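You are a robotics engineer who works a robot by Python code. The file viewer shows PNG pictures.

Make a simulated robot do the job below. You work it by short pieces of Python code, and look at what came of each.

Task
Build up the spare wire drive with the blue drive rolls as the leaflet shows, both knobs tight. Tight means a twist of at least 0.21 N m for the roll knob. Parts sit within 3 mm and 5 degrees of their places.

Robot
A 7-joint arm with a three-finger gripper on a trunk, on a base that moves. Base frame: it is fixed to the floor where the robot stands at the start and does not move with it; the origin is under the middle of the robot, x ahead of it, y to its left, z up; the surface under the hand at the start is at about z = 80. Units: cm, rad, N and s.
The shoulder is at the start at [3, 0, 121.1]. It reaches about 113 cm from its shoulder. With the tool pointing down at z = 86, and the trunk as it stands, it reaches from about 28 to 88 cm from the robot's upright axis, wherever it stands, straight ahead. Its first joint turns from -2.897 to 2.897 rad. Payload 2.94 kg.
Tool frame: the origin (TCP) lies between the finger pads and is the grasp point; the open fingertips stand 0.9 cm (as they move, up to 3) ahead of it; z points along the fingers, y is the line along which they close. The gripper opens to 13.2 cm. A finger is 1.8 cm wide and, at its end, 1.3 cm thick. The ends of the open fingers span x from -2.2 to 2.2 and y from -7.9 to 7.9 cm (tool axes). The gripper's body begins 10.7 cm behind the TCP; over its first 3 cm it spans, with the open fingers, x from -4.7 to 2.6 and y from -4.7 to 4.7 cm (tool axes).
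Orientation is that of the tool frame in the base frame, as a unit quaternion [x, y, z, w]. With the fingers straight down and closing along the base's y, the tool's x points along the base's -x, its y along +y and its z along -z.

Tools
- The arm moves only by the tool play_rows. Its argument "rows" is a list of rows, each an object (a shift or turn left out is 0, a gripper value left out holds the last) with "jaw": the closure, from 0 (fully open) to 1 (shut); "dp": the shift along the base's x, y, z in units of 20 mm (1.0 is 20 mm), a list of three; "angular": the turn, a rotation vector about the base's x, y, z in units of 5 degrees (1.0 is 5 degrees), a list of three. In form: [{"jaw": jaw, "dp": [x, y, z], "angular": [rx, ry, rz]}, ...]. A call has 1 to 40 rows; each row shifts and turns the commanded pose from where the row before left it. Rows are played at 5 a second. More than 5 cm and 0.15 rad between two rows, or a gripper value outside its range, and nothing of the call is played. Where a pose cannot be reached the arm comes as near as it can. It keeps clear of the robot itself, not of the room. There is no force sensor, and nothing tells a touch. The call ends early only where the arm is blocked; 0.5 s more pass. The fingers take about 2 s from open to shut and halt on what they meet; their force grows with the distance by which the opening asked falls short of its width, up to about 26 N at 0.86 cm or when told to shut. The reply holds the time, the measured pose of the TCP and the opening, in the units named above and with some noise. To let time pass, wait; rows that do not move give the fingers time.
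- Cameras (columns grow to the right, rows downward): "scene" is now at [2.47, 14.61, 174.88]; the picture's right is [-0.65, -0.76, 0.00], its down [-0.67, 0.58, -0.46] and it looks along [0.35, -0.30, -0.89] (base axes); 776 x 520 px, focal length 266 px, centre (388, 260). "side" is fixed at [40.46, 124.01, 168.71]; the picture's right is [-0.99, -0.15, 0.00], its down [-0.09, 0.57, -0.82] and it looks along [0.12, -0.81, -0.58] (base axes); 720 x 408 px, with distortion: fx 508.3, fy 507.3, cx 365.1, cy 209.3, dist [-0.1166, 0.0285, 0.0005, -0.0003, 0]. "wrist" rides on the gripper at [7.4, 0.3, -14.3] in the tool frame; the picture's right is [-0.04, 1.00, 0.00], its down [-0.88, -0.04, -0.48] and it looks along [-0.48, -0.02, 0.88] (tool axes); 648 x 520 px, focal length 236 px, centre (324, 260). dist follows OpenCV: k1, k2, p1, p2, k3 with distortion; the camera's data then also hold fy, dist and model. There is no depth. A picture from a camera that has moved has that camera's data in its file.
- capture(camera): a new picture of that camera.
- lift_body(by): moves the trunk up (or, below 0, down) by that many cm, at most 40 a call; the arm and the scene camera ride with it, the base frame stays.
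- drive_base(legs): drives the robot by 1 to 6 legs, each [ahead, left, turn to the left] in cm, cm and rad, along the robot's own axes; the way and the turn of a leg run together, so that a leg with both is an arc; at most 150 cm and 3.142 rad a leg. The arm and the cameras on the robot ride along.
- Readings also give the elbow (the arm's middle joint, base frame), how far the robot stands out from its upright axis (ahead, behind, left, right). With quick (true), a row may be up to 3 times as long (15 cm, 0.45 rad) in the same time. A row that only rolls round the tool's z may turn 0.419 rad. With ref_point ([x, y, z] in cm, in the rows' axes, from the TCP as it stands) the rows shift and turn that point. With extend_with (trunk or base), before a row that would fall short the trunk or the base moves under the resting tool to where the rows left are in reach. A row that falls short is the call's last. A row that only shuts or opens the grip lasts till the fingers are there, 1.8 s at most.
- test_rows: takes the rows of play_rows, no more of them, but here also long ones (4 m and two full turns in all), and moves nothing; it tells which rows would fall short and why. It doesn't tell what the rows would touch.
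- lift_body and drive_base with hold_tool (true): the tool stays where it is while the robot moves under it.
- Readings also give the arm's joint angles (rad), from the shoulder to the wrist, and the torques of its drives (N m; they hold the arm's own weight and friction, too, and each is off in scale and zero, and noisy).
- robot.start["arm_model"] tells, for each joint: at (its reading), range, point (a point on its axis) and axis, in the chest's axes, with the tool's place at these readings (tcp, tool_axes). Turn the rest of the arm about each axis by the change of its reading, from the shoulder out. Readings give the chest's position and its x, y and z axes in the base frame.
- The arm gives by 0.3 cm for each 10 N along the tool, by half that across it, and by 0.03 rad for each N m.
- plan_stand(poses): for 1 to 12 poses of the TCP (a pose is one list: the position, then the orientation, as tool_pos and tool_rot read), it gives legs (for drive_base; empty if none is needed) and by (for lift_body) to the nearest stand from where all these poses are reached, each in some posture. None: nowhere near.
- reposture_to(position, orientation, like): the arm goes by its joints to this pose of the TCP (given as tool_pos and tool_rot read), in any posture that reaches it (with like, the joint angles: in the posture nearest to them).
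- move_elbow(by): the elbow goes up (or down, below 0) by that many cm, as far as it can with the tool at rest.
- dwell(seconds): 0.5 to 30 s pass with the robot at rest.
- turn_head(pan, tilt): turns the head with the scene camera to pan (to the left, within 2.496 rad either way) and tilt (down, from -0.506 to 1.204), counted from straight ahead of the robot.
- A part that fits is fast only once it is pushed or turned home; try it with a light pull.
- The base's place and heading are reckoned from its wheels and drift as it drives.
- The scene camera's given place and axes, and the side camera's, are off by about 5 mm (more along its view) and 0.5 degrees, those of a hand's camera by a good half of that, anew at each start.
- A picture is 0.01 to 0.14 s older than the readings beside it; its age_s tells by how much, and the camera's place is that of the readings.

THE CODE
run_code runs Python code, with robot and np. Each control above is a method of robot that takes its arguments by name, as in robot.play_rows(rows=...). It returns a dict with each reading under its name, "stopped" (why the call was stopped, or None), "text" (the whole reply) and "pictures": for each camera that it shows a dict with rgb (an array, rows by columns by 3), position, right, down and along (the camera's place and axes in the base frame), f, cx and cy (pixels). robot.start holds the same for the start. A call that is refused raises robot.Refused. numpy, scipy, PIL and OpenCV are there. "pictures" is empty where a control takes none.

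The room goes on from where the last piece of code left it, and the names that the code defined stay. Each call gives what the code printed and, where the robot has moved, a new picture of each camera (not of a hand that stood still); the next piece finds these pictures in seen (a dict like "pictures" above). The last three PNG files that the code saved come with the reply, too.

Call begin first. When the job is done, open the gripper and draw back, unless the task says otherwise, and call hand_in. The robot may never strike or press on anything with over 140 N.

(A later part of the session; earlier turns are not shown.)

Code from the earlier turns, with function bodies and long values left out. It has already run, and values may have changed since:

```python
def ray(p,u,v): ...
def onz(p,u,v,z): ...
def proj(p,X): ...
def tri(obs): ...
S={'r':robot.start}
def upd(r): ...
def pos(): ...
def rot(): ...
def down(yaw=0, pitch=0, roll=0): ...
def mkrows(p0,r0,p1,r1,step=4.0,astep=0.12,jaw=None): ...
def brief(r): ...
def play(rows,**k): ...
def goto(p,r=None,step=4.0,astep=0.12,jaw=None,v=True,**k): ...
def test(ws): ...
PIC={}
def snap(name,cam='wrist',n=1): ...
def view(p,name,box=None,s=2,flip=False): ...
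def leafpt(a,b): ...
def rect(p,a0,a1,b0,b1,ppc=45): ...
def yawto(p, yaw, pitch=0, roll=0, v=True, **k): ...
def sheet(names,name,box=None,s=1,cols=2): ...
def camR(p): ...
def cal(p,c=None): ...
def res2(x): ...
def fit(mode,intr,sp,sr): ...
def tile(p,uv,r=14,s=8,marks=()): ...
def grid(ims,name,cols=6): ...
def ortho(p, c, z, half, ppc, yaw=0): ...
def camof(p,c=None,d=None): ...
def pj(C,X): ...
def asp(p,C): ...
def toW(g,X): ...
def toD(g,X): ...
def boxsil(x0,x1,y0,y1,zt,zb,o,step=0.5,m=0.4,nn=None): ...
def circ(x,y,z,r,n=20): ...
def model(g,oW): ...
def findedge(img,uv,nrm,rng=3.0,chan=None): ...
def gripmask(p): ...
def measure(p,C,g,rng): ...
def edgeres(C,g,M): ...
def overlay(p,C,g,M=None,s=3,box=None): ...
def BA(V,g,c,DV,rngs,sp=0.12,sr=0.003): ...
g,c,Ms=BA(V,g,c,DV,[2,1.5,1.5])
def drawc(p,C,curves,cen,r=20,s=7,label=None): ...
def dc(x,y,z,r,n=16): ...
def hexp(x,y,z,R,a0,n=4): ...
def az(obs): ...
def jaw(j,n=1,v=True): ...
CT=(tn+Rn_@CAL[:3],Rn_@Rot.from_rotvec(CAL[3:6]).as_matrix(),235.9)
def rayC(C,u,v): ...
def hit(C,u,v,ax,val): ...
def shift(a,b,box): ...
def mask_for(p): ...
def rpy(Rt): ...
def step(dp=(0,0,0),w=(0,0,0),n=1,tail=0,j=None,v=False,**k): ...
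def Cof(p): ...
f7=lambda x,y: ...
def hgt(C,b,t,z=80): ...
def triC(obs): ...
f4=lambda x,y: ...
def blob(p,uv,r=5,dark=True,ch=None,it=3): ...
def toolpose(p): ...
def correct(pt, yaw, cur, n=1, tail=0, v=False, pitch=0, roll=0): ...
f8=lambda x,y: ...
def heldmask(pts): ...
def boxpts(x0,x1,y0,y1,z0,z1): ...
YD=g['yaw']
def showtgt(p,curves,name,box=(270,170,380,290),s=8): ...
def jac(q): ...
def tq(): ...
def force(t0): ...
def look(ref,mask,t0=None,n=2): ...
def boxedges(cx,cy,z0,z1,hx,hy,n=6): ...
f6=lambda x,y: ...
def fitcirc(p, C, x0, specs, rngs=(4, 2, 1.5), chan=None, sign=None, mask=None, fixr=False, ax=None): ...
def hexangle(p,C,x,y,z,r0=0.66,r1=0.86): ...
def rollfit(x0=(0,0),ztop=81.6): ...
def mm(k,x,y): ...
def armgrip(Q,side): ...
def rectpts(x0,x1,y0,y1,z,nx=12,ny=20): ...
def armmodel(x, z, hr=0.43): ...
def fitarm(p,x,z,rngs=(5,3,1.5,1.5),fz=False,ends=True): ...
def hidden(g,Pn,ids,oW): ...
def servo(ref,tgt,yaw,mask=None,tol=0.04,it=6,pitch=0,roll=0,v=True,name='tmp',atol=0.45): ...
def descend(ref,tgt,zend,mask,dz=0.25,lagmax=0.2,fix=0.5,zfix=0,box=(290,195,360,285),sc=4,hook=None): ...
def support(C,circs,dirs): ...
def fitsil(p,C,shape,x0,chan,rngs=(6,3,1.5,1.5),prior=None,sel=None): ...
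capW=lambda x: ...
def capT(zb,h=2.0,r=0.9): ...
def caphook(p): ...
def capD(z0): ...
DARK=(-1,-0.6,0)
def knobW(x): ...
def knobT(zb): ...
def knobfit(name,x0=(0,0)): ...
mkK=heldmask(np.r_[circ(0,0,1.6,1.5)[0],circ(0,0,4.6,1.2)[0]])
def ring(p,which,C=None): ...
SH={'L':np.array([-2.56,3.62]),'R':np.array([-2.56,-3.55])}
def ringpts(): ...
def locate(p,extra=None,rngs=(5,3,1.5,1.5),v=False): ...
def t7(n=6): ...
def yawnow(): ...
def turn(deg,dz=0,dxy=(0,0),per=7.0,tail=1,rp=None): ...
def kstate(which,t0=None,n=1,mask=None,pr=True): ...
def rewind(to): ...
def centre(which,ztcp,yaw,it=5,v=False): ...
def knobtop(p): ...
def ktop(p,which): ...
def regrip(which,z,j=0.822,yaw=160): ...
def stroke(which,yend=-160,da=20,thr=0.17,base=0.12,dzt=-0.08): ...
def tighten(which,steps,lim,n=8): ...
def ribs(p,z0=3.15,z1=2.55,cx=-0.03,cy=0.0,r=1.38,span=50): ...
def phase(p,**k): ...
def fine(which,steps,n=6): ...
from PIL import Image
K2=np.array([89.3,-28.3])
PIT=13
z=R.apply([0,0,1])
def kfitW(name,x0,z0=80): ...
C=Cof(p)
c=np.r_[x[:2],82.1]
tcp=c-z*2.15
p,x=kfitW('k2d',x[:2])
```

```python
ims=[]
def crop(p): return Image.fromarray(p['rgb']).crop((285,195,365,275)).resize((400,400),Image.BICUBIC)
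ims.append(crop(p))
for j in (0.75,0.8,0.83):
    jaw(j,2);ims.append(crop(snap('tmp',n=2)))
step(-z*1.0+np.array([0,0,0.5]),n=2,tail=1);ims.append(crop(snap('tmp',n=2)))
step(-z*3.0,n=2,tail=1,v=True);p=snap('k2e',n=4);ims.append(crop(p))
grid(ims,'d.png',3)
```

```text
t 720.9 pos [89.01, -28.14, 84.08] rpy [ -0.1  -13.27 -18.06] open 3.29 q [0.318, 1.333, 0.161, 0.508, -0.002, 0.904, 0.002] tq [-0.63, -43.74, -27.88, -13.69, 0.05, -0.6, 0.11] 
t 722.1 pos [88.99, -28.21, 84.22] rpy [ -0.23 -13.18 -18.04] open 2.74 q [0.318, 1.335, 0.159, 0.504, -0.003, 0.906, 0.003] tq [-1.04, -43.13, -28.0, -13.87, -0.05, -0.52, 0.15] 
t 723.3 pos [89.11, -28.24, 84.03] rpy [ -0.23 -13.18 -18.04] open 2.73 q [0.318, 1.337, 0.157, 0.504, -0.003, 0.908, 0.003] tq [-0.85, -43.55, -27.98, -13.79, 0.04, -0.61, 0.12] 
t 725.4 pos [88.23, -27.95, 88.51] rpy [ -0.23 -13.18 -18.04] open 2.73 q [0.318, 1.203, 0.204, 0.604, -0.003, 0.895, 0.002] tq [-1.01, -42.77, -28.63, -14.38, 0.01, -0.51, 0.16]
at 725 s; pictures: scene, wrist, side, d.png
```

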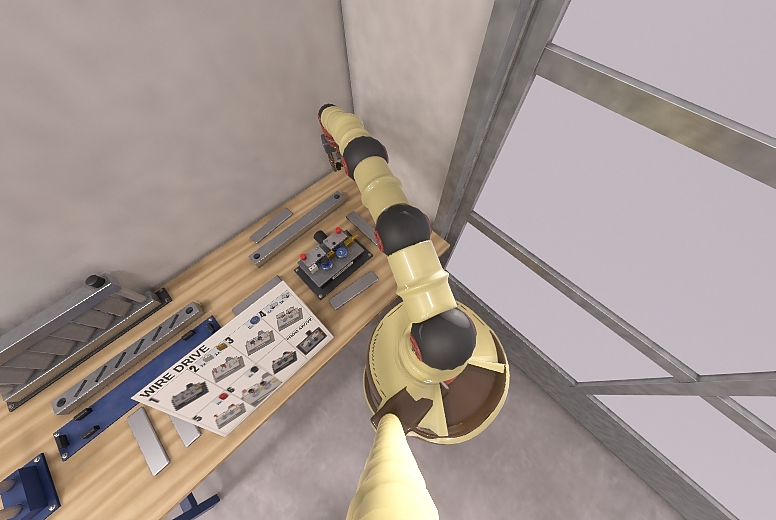

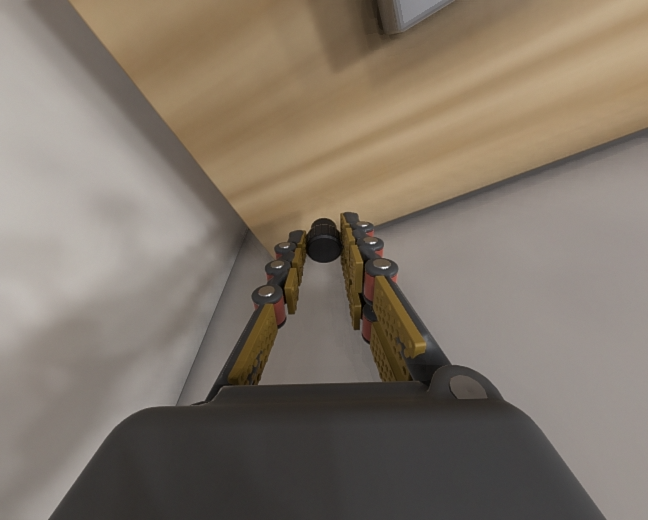

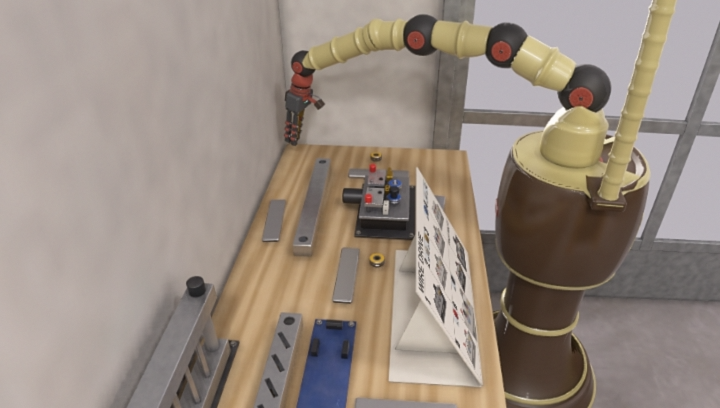

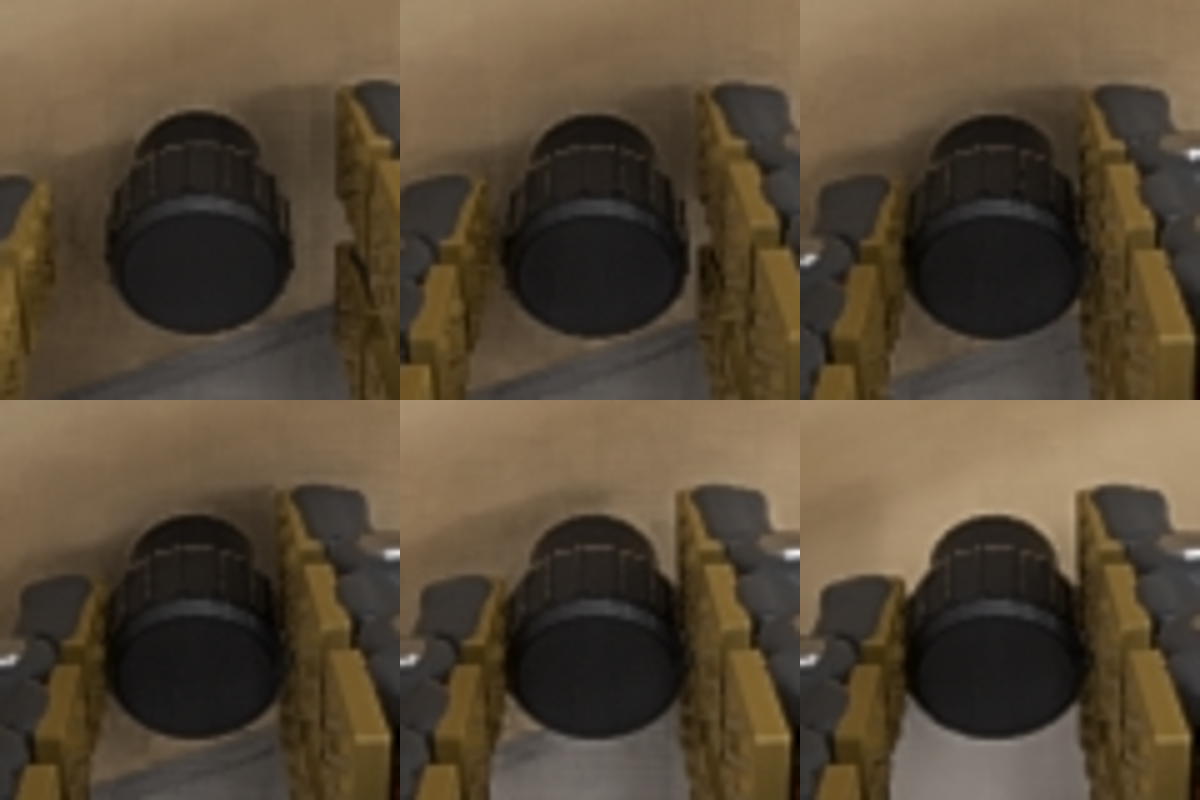

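```python
R=down(-18,13.2)
goto((85,-28.5,91),R,step=2.0)
goto((70,-29.5,90),R,step=2.5)
goto((70,-29.5,85.0),R,step=1.5)
p=snap('k2f',n=3);view(p,'w.png',s=2);print(toolpose(p)[0],rpy(toolpose(p)[1]))
print('at pick', toolpose(PIC['k2d'])[0])
```

```text
t 726.5 pos [85.09, -28.42, 91.14] rpy [ -0.23 -13.18 -18.04] open 2.73 q [0.337, 1.033, 0.293, 0.757, 0.003, 0.824, -0.021] tq [-0.67, -41.34, -27.89, -13.55, -0.05, -0.57, 0.15] 
t 728.9 pos [69.66, -29.59, 90.16] rpy [  0.16 -13.23 -18.32] open 2.73 q [0.431, 0.623, 0.559, 1.22, 0.061, 0.508, -0.162] tq [-0.64, -33.25, -25.25, -11.2, 0.0, -0.5, 0.17] 
t 730.1 pos [70.09, -29.6, 84.73] rpy [  0.11 -13.36 -17.74] open 2.73 q [0.426, 0.709, 0.576, 1.175, 0.068, 0.445, -0.173] tq [-0.8, -35.26, -24.68, -10.43, 0.17, -0.64, 0.08] 
[ 70.084 -29.514  84.738] [  0.15  -13.373 -17.947]
at pick [ 89.046 -28.28   84.146]
at 730 s; pictures: scene, wrist, side, w.png
```

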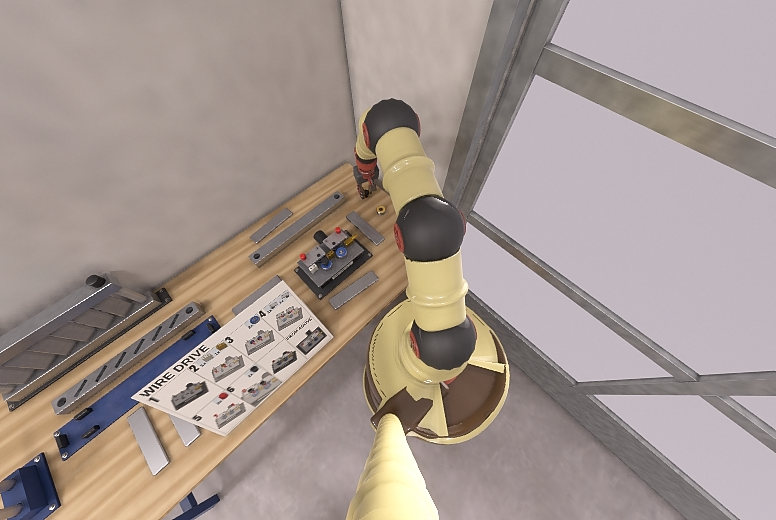

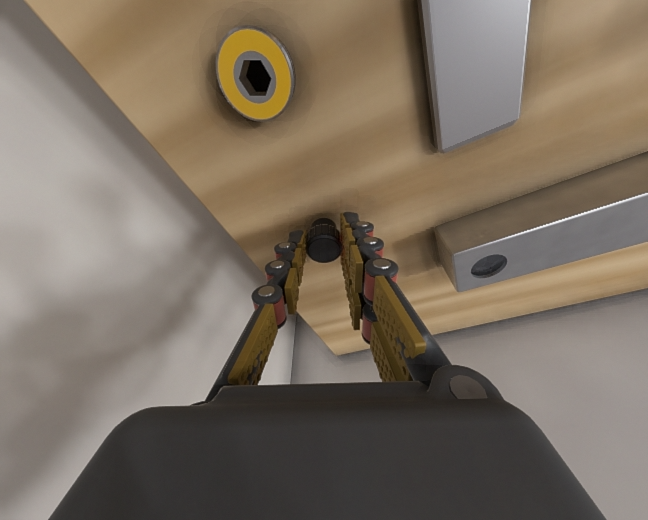

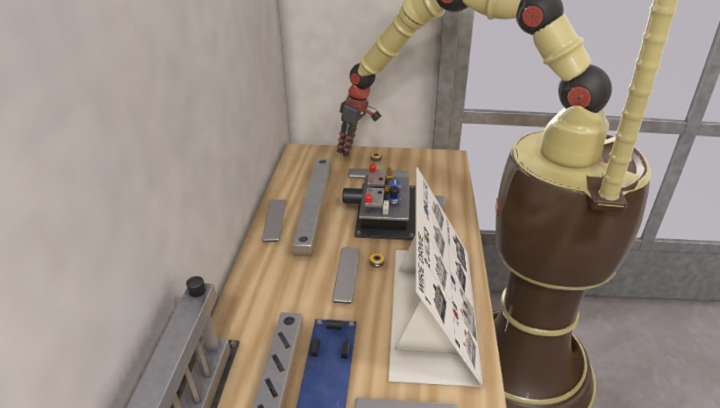

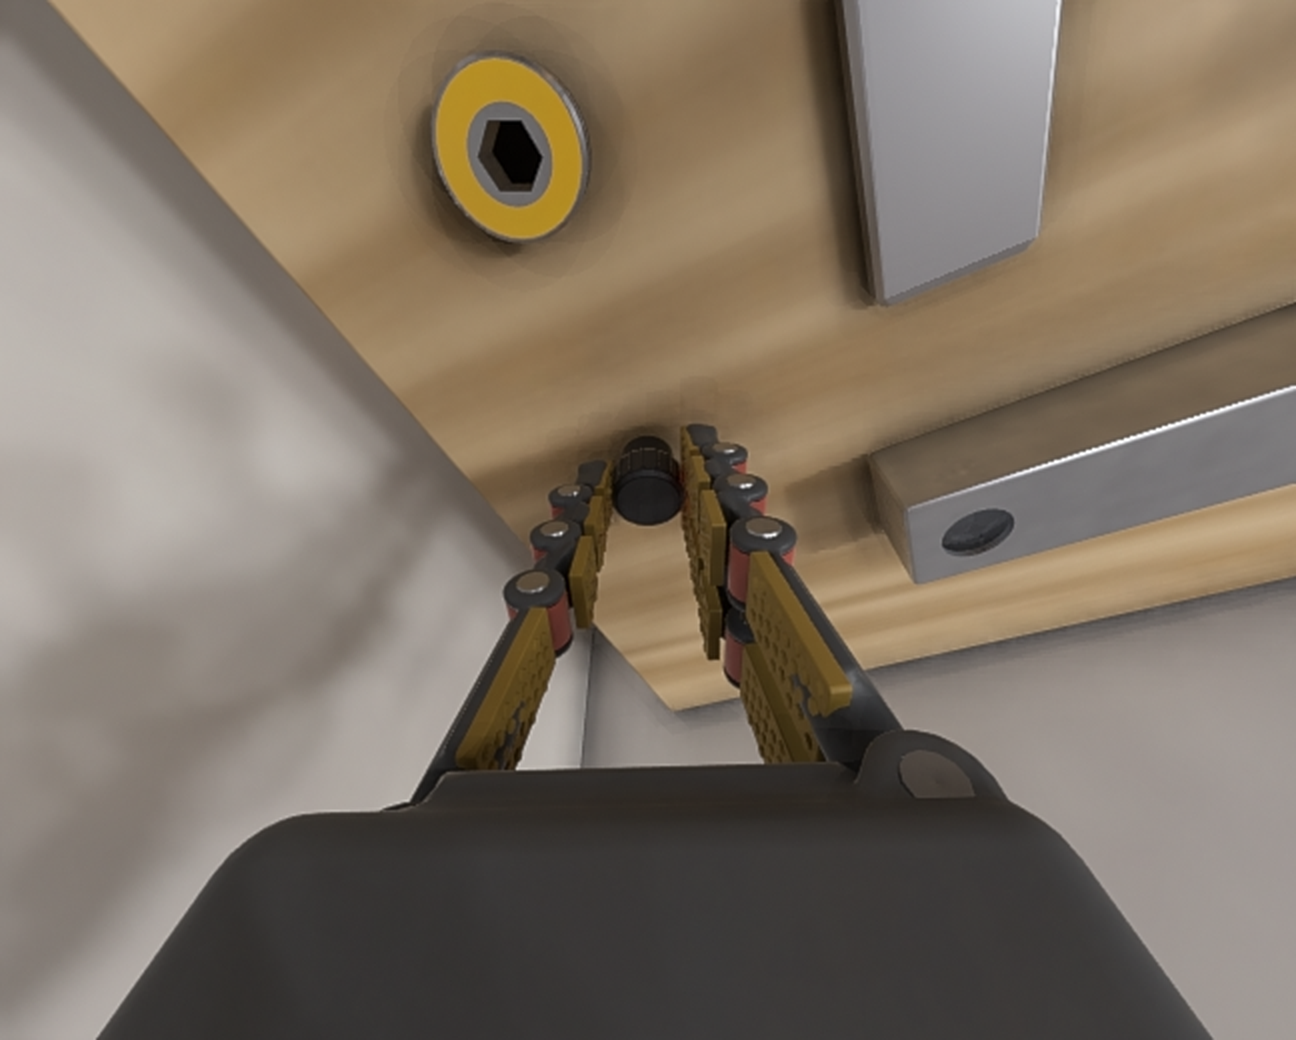

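```python
t0=t7(3)[0];zc=84.74;ims=[]
for d in (0.25,0.15,0.15,0.12,0.12,0.1):
    step((0,0,-d),tail=1);zc-=d;p=snap('tmp',n=2);o,Rt=toolpose(p);F=force(t0)
    print('cmd %.2f'%zc,o,F.round(1),S['r']['opening']);ims.append(crop(p))
    if F[2]>4 and zc<84.3: break
grid(ims,'d.png',3)
```

```text
cmd 84.49 [ 70.062 -29.644  84.524] [ 0.2 -0.2 -0.2] 2.73
cmd 84.34 [ 70.096 -29.632  84.395] [ 0.  -0.1 -0.4] 2.73
cmd 84.19 [ 70.159 -29.42   84.319] [-0.3  0.1  0.1] 2.73
cmd 84.07 [ 70.207 -29.466  84.1  ] [ 0.3  0.1 -0.2] 2.73
cmd 83.95 [ 70.271 -29.547  84.042] [-0.3  0.4  0.7] 2.73
cmd 83.85 [ 70.272 -29.54   84.043] [ 1.  -0.8  1.8] 2.73
at 735 s; pictures: scene, wrist, side, d.png
```

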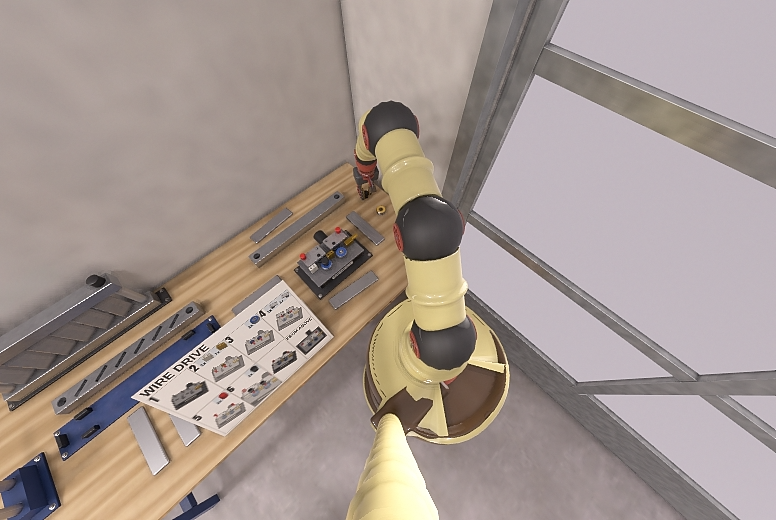

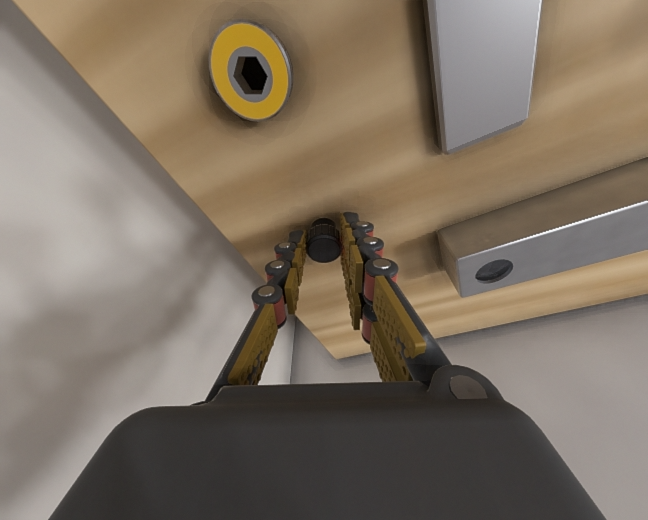

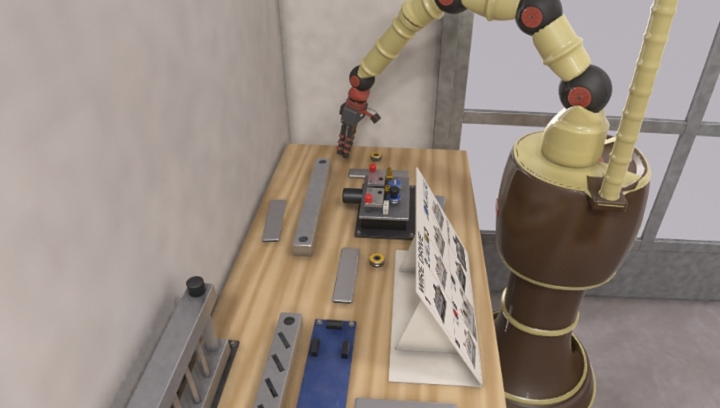

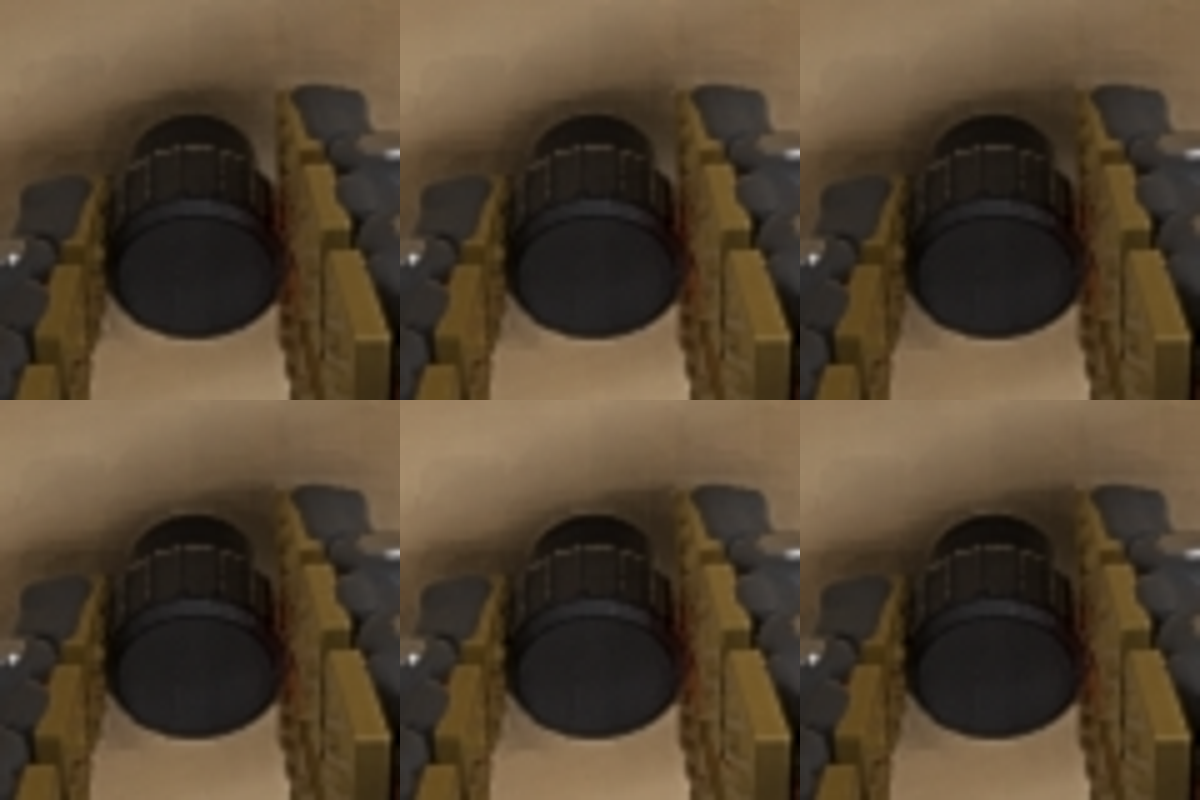

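```python
step((0,0,0.06),tail=1)
jaw(0.77,2);jaw(0.66,2)
p,x=kfitW('k2g',(70.7,-29.7))
step(-z*5,n=3,tail=1)
goto(np.r_[x[:2],89.0],down(-18,0),step=2,astep=0.06);S['yaw']=-18
p,zb,xt=knobfit('k2h');o,Rt=toolpose(p);print(o,rpy(Rt))
view(p,'w.png',(240,160,420,320),5)
```

```text
t 736.7 pos [70.01, -29.51, 83.89] rpy [  0.11 -13.36 -17.74] open 3.04 q [0.426, 0.726, 0.578, 1.164, 0.068, 0.438, -0.175] tq [-0.85, -35.27, -24.78, -10.11, 0.04, -0.56, 0.15] 
t 737.8 pos [70.17, -29.52, 83.94] rpy [  0.1  -13.24 -17.86] open 4.46 q [0.424, 0.728, 0.576, 1.162, 0.068, 0.442, -0.173] tq [-0.74, -34.88, -24.56, -10.36, 0.1, -0.59, 0.11] 
knob [ 70.554 -29.688   1.378   2.857] 0.071 head centre in tool [ 0.027 -0.067  1.873] tcp [ 70.19  -29.507  83.93 ] rpy [  0.166 -13.229 -17.765]
t 740.4 pos [70.55, -29.64, 88.94] rpy [  0.11   0.02 -17.95] open 4.46 q [0.415, 0.824, 0.426, 1.026, 0.002, 0.864, -0.106] tq [-0.73, -37.34, -26.52, -12.1, 0.14, -0.02, 0.11] 
8.94 [-0.1   -0.004  1.369  2.884] 0.062
[ 70.558 -29.635  88.941] [  0.026   0.138 -17.759]
at 740 s; pictures: scene, wrist, side, w.png
```

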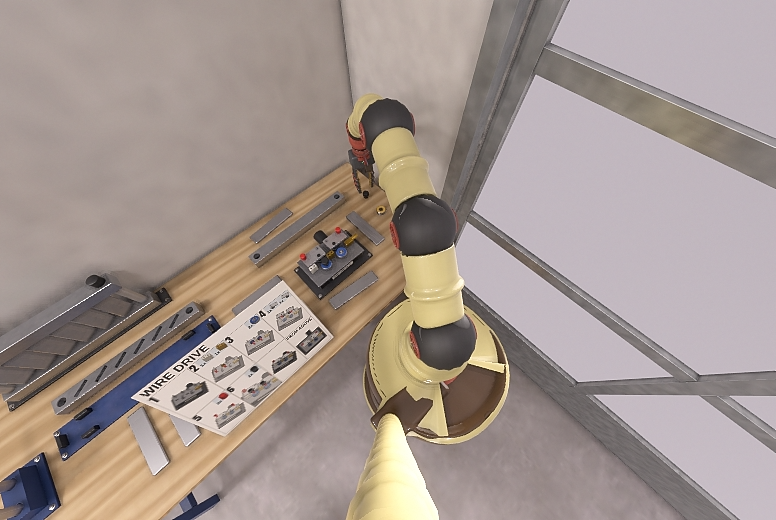

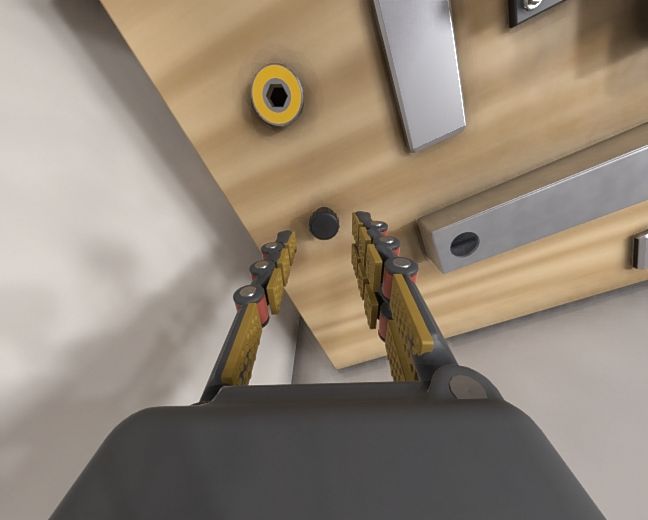

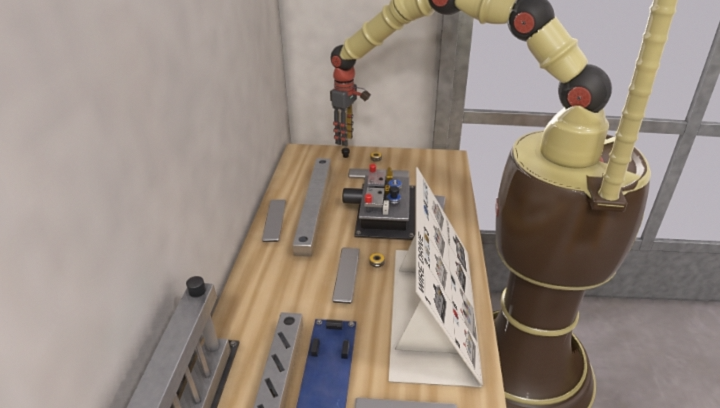

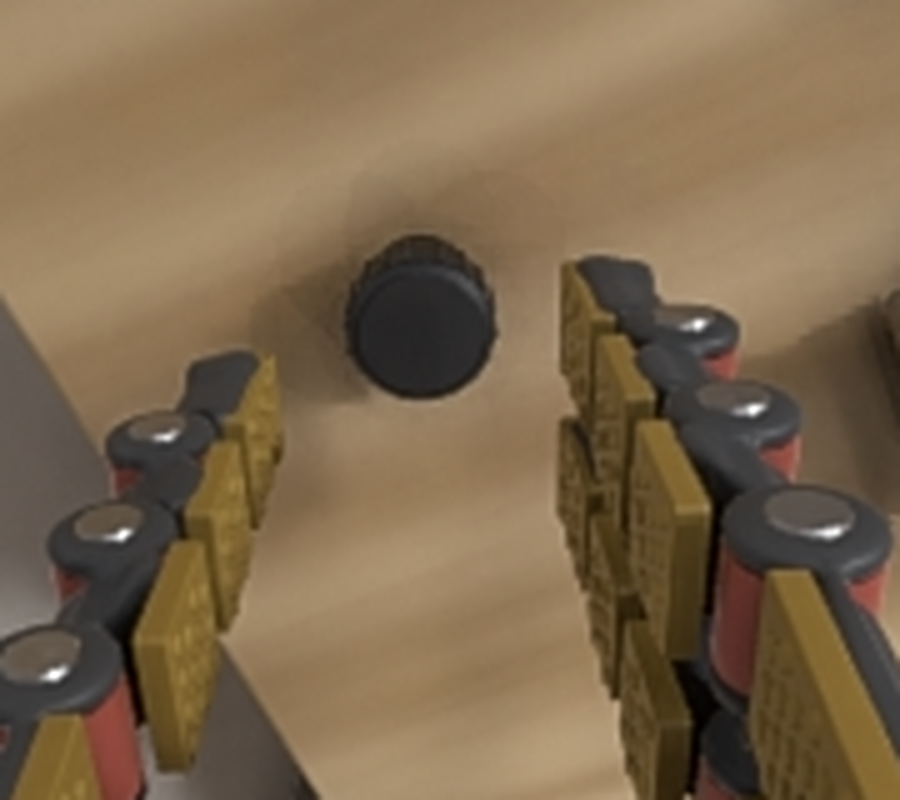

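```python
def toknob(p,zb,xt,zt,n=2,gain=1.0):
    o,Rt=toolpose(p);d=Rt@np.array([xt[0]+0.04,xt[1]+0.02,0])*gain
    step((d[0],d[1],zt-o[2]),n=n,tail=1)
toknob(p,zb,xt,85.6,3)
p,zb,xt=knobfit('k2i');toknob(p,zb,xt,84.55,2)
p,zb,xt=knobfit('k2j');print(rpy(toolpose(p)[1]))
p,zb,xt=knobfit('k2j');print(rpy(toolpose(p)[1]))
view(p,'w.png',(240,160,420,320),5);brief(S['r'])
print([k for k in PIC][-40:])
```

```text
5.63 [0.096 0.04  1.368 2.898] 0.077
4.49 [0.045 0.008 1.355 2.883] 0.074
[  0.159   0.198 -17.9  ]
4.49 [0.045 0.009 1.355 2.884] 0.08
[  0.159   0.198 -17.9  ]
t 742.4 pos [70.54, -29.64, 84.57] rpy [  0.11   0.02 -17.95] open 4.46 q [0.415, 0.89, 0.436, 0.995, 0.002, 0.817, -0.106] tq [-1.07, -36.73, -25.04, -11.32, 0.04, -0.08, 0.15] 
['M0', 'M1', 'M2', 'M3', 'N0', 'N1', 'N2', 'A2', 'N3', 'N4', 'N5', 'A3', 'K0', 'K1', 'K2', 'K3', 'K4', 'A4', 'K5', 'K6', 'K7', 'K8', 'K9', 'A5', 'A6', 'Q0', 'Q1', 'Q2', 'Q3', 'Q4', 'k2a', 'k2b', 'k2c', 'k2d', 'k2e', 'k2f', 'k2g', 'k2h', 'k2i', 'k2j']
at 742 s; pictures: scene, wrist, side, w.png
```

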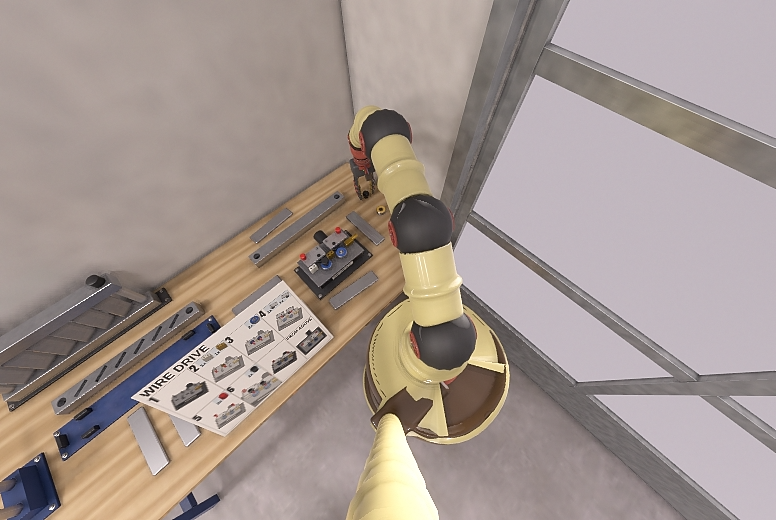

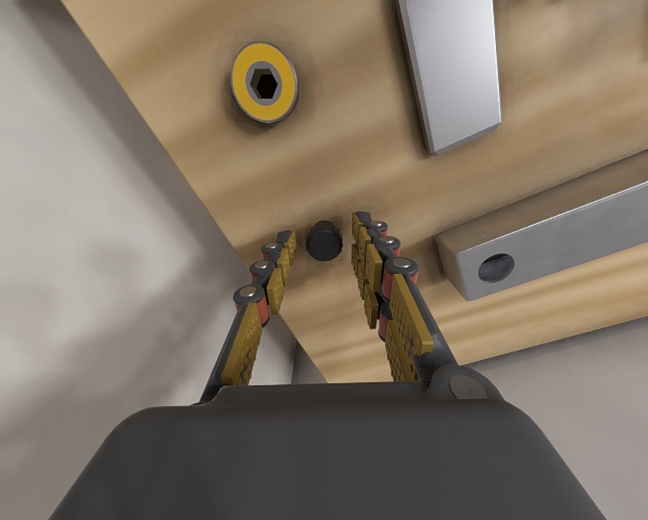

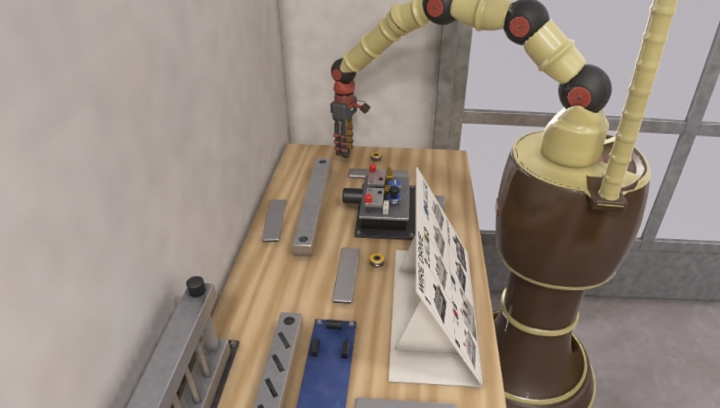

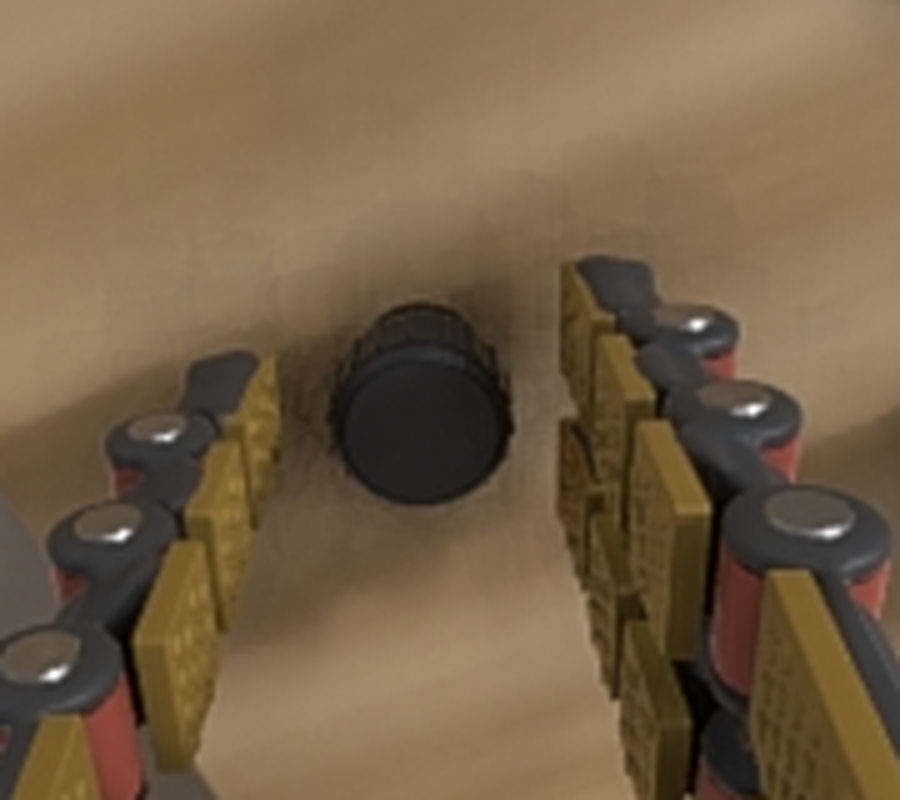

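```python
toknob(p,zb,xt,toolpose(p)[0][2]+0.03,1,0.7)
p,zb,xt=knobfit('k2k')
jaw(0.75,2);p,zb2,xt=knobfit('k2l');jaw(0.8,2);jaw(1.0,2)
pa=snap('k2m',n=4);print(toolpose(pa)[0])
step((0,0,1.5),n=2,tail=1);step((0,0,4),n=2,tail=1,v=True)
pb=snap('k2n',n=4)
grid([crop(PIC[k]) for k in ('Q2','Q3','Q4','k2l','k2m','k2n')],'d.png',3)
for k in ('Q0','Q1','Q2','Q3','Q4'): print(k,PIC[k]['tp'],PIC[k]['open'])
for k in ('Q3','Q4','k2m','k2n'):
    print(k,fitsil(PIC[k],CT,knobT(4.52),(-0.04,-0.02,1.39,2.85),DARK,rngs=(2,1.5,1.5),prior=(.01,.01,3,3)))
```

```text
4.42 [-0.068 -0.042  1.359  2.857] 0.078
t 744.5 pos [70.5, -29.55, 84.41] rpy [  0.11   0.02 -17.95] open 3.21 q [0.415, 0.888, 0.438, 0.997, 0.003, 0.815, -0.106] tq [-0.75, -37.52, -25.31, -11.12, 0.05, 0.04, 0.09] 
4.41 [-0.118 -0.069  1.368  2.836] 0.102
t 745.7 pos [70.59, -29.56, 84.59] rpy [ -0.1   -0.13 -17.83] open 2.76 q [0.414, 0.883, 0.44, 1.0, 0.002, 0.808, -0.105] tq [-0.86, -38.12, -25.05, -10.88, 0.0, -0.07, 0.16] 
t 746.9 pos [70.54, -29.52, 84.58] rpy [ -0.11  -0.02 -17.83] open 2.76 q [0.414, 0.883, 0.442, 1.002, 0.002, 0.81, -0.105] tq [-0.76, -37.36, -25.19, -10.94, 0.03, 0.04, 0.1] 
[ 70.518 -29.545  84.571]
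t 749.0 pos [70.58, -29.65, 90.02] rpy [ -0.11  -0.02 -17.83] open 2.76 q [0.414, 0.806, 0.424, 1.037, 0.002, 0.869, -0.103] tq [-0.56, -37.02, -25.44, -11.3, 0.1, -0.06, 0.09] 
Q0 [ 83.9  -15.3   91.03] 5.31
Q1 [ 85.37 -15.03  87.06] 4.53
Q2 [ 85.34 -14.94  84.54] 4.53
Q3 [ 84.68 -14.96  87.46] 2.74
Q4 [50.33  4.53 95.89] 2.74
Q3 (array([-0.044, -0.017,  1.344,  2.883]), 0.053)
Q4 (array([-0.037, -0.021,  1.34 ,  2.935]), 0.068)
k2m (array([-0.097, -0.013,  1.349,  2.91 ]), 0.124)
k2n (array([-0.121, -0.013,  1.351,  2.879]), 0.051)
at 749 s; pictures: scene, wrist, side, d.png
```

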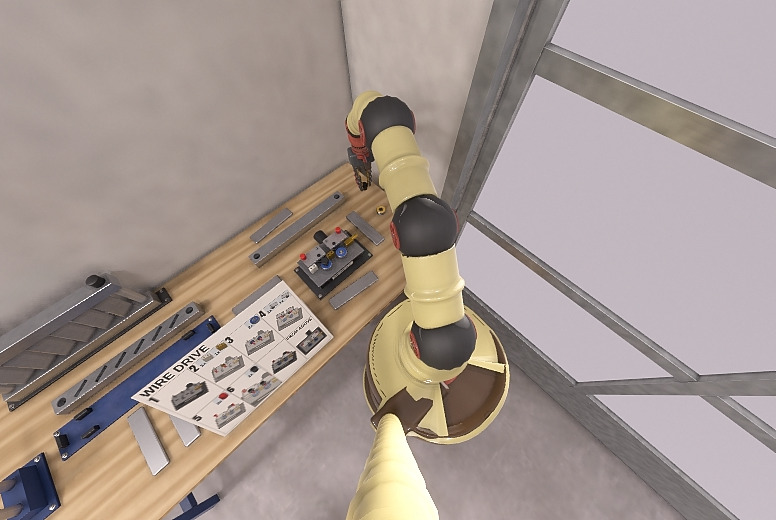

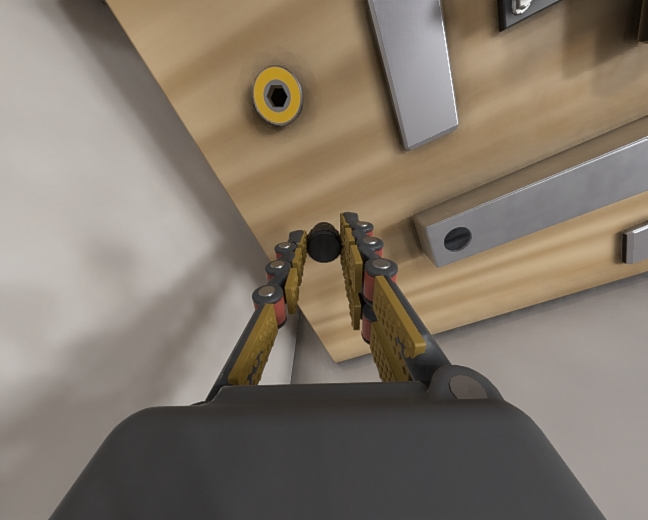

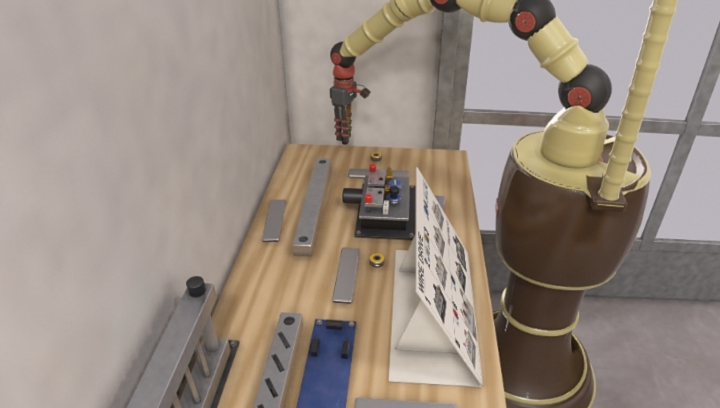

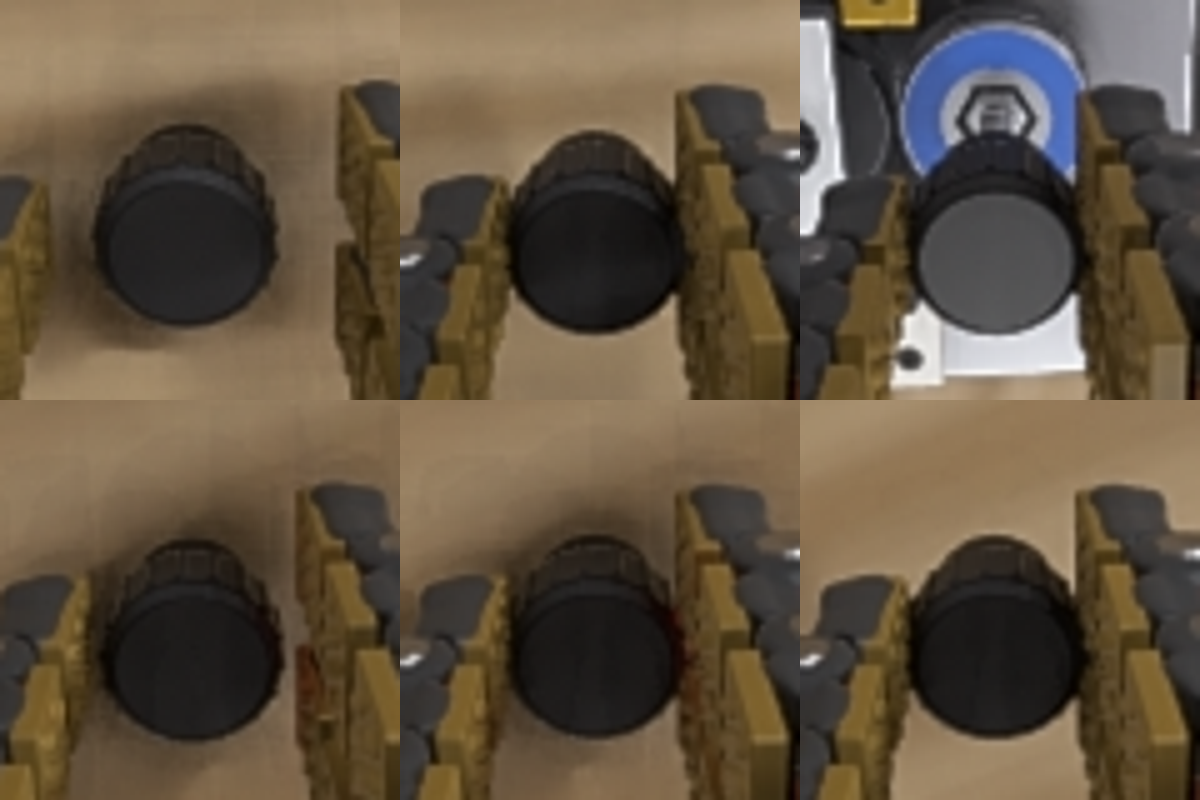

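```python
ref=np.array([-0.095,-0.015,4.5])
goto((68,-27,99),down(-18,0),step=3)
W=toW(g,np.r_[SH['R'],0])[0];print(W)
yawto((W[0],W[1],99),YD+90,0)
goto((W[0],W[1],96),down(YD+90,0),step=1.5)
p=servo(ref,np.r_[SH['R'],91.3],YD+90,mkK,tol=0.06,it=4)
view(p,'w.png',s=2)
p=servo(ref,np.r_[SH['R'],89.4],YD+90,mkK,tol=0.04,it=6)
view(p,'w2.png',(260,150,400,300),6)
```

```text
t 750.8 pos [67.8, -26.85, 99.22] rpy [  0.21   0.15 -18.3 ] open 2.76 q [0.396, 0.599, 0.435, 1.182, 0.005, 0.925, -0.08] tq [-0.83, -33.33, -25.76, -12.32, 0.05, 0.07, 0.12] 
[50.68  -2.715  0.   ]
t 755.6 pos [50.81, -2.69, 98.65] rpy [ 0.16 -0.17 93.81] open 2.76 q [0.063, 0.094, 0.66, 1.778, 0.007, 0.609, -1.705] tq [-1.15, -20.95, -20.86, -9.2, -0.06, -0.04, 0.14] 
t 756.4 pos [50.69, -2.78, 96.15] rpy [-0.08  0.08 93.73] open 2.76 q [0.058, 0.124, 0.688, 1.773, -0.005, 0.55, -1.691] tq [-0.66, -21.68, -20.71, -8.3, -0.01, -0.02, 0.1] 
 err [ 0.043 -0.037  0.261] ang [-0.221 -0.104  0.123] n 126
 err [-0.028  0.039  0.034] ang [-0.269 -0.06   0.152] n 126
 err [-0.029  0.04   1.933] ang [-0.273 -0.064  0.153] n 126
 err [-0.039 -0.044  0.102] ang [-0.221 -0.067  0.129] n 120
 err [ 0.002 -0.014 -0.021] ang [-0.226 -0.008  0.085] n 120
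at 758 s; pictures: scene, wrist, side, w.png, w2.png
```

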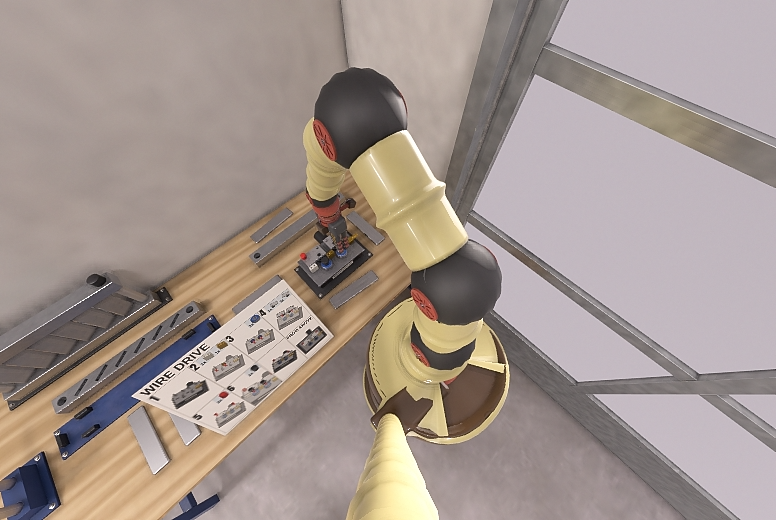

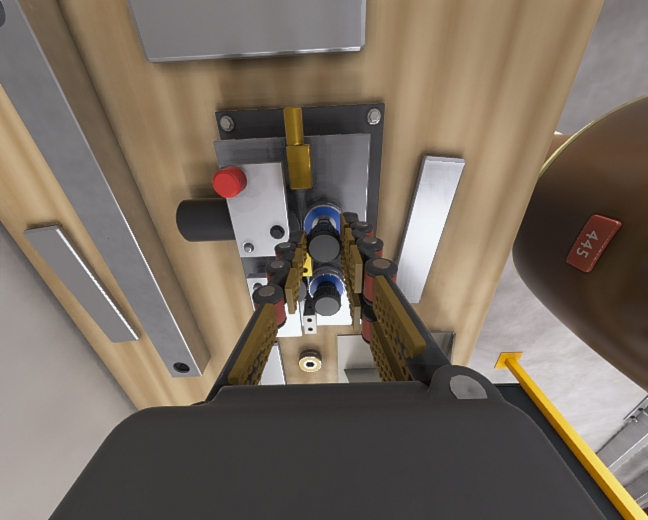

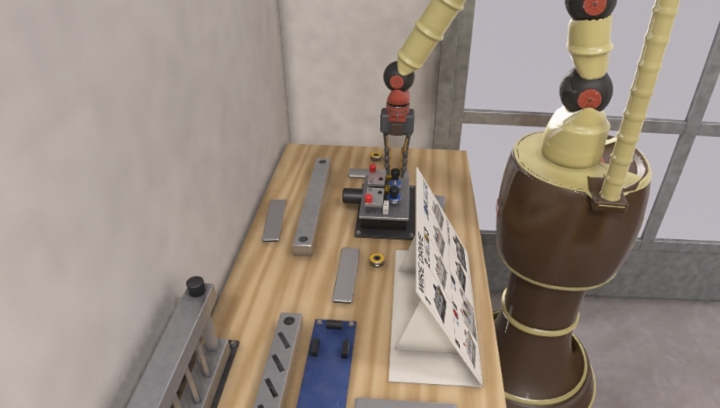

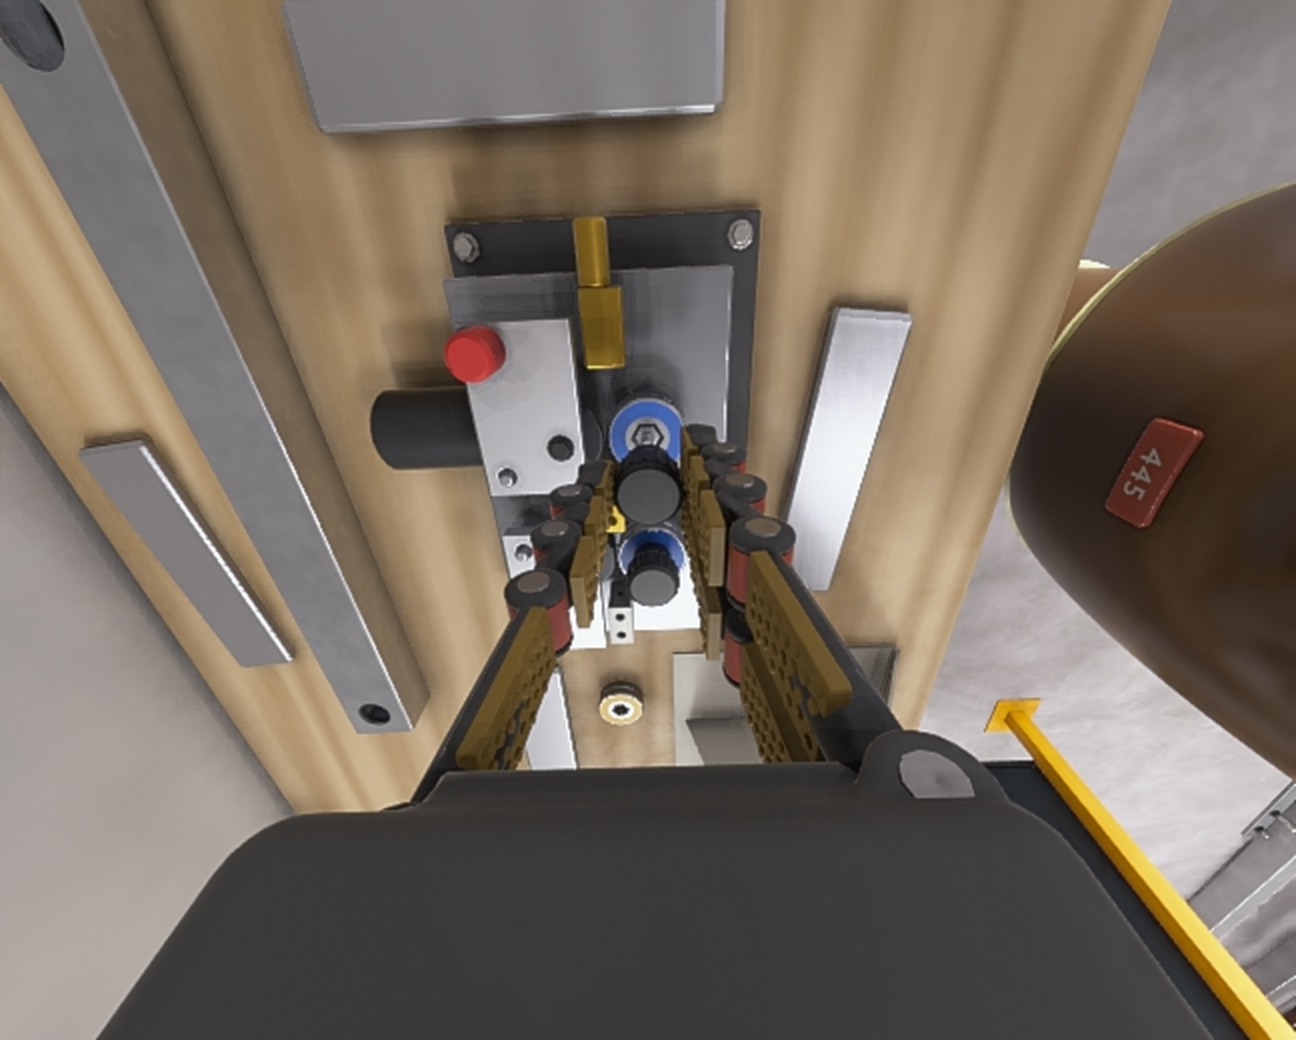

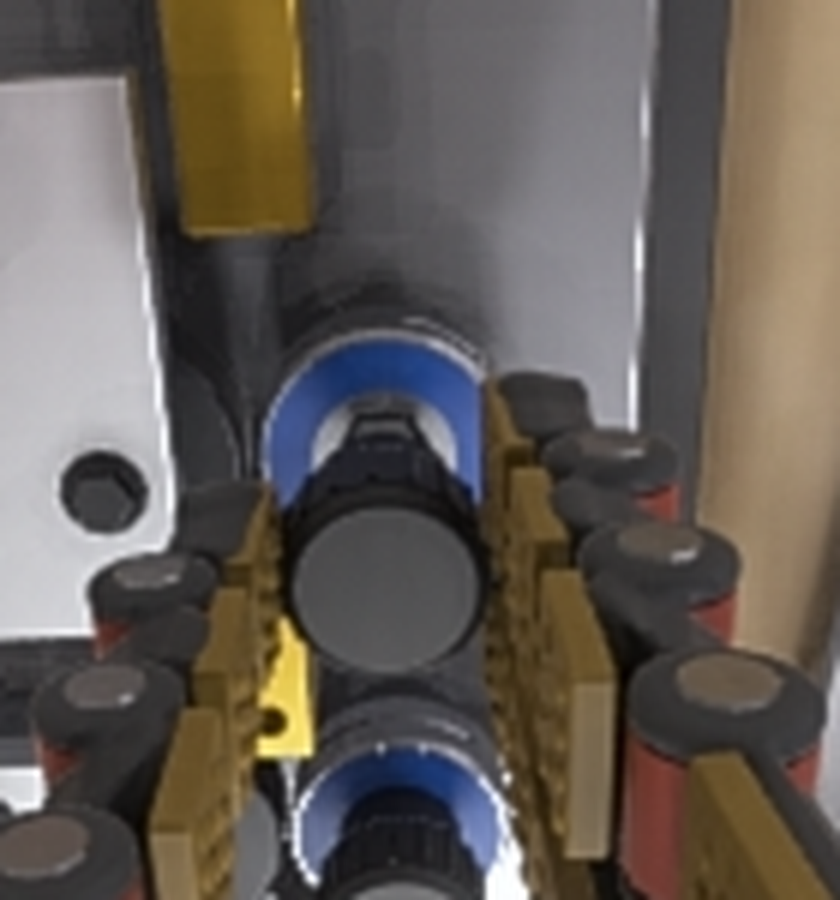

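```python
tgt=np.r_[SH['R'],0]
p,zc=descend(ref,tgt,87.4,mkK,dz=0.15,lagmax=0.16,zfix=88.85)
```

```text
cmd 89.23 z 89.20 lag -0.03 xy [ 0.062 -0.019] rpy [ 0.092  0.197 93.764] F [ 0.1  0.  -0.1] open 2.76 
cmd 89.08 z 89.01 lag -0.07 xy [0.027 0.044] rpy [ 0.029  0.239 93.723] F [ 0.2  0.2 -0.6] open 2.76 
cmd 88.93 z 88.90 lag -0.03 xy [-0.032 -0.001] rpy [ 0.02   0.197 93.774] F [-0.1  0.1  0.3] open 2.76 
cmd 88.78 z 88.82 lag 0.04 xy [0.082 0.011] rpy [ 0.036  0.217 93.795] F [ 0.1 -0.   0.2] open 2.76 
cmd 88.63 z 88.73 lag 0.10 xy [0.039 0.01 ] rpy [-0.002  0.339 93.783] F [ 0.2 -1.7  1.9] open 2.76 
cmd 88.48 z 88.72 lag 0.24 xy [ 0.031 -0.002] rpy [-0.075  0.328 93.787] F [-0.5 -1.7  6.1] open 2.76
at 762 s; pictures: scene, wrist, side, d.png
```

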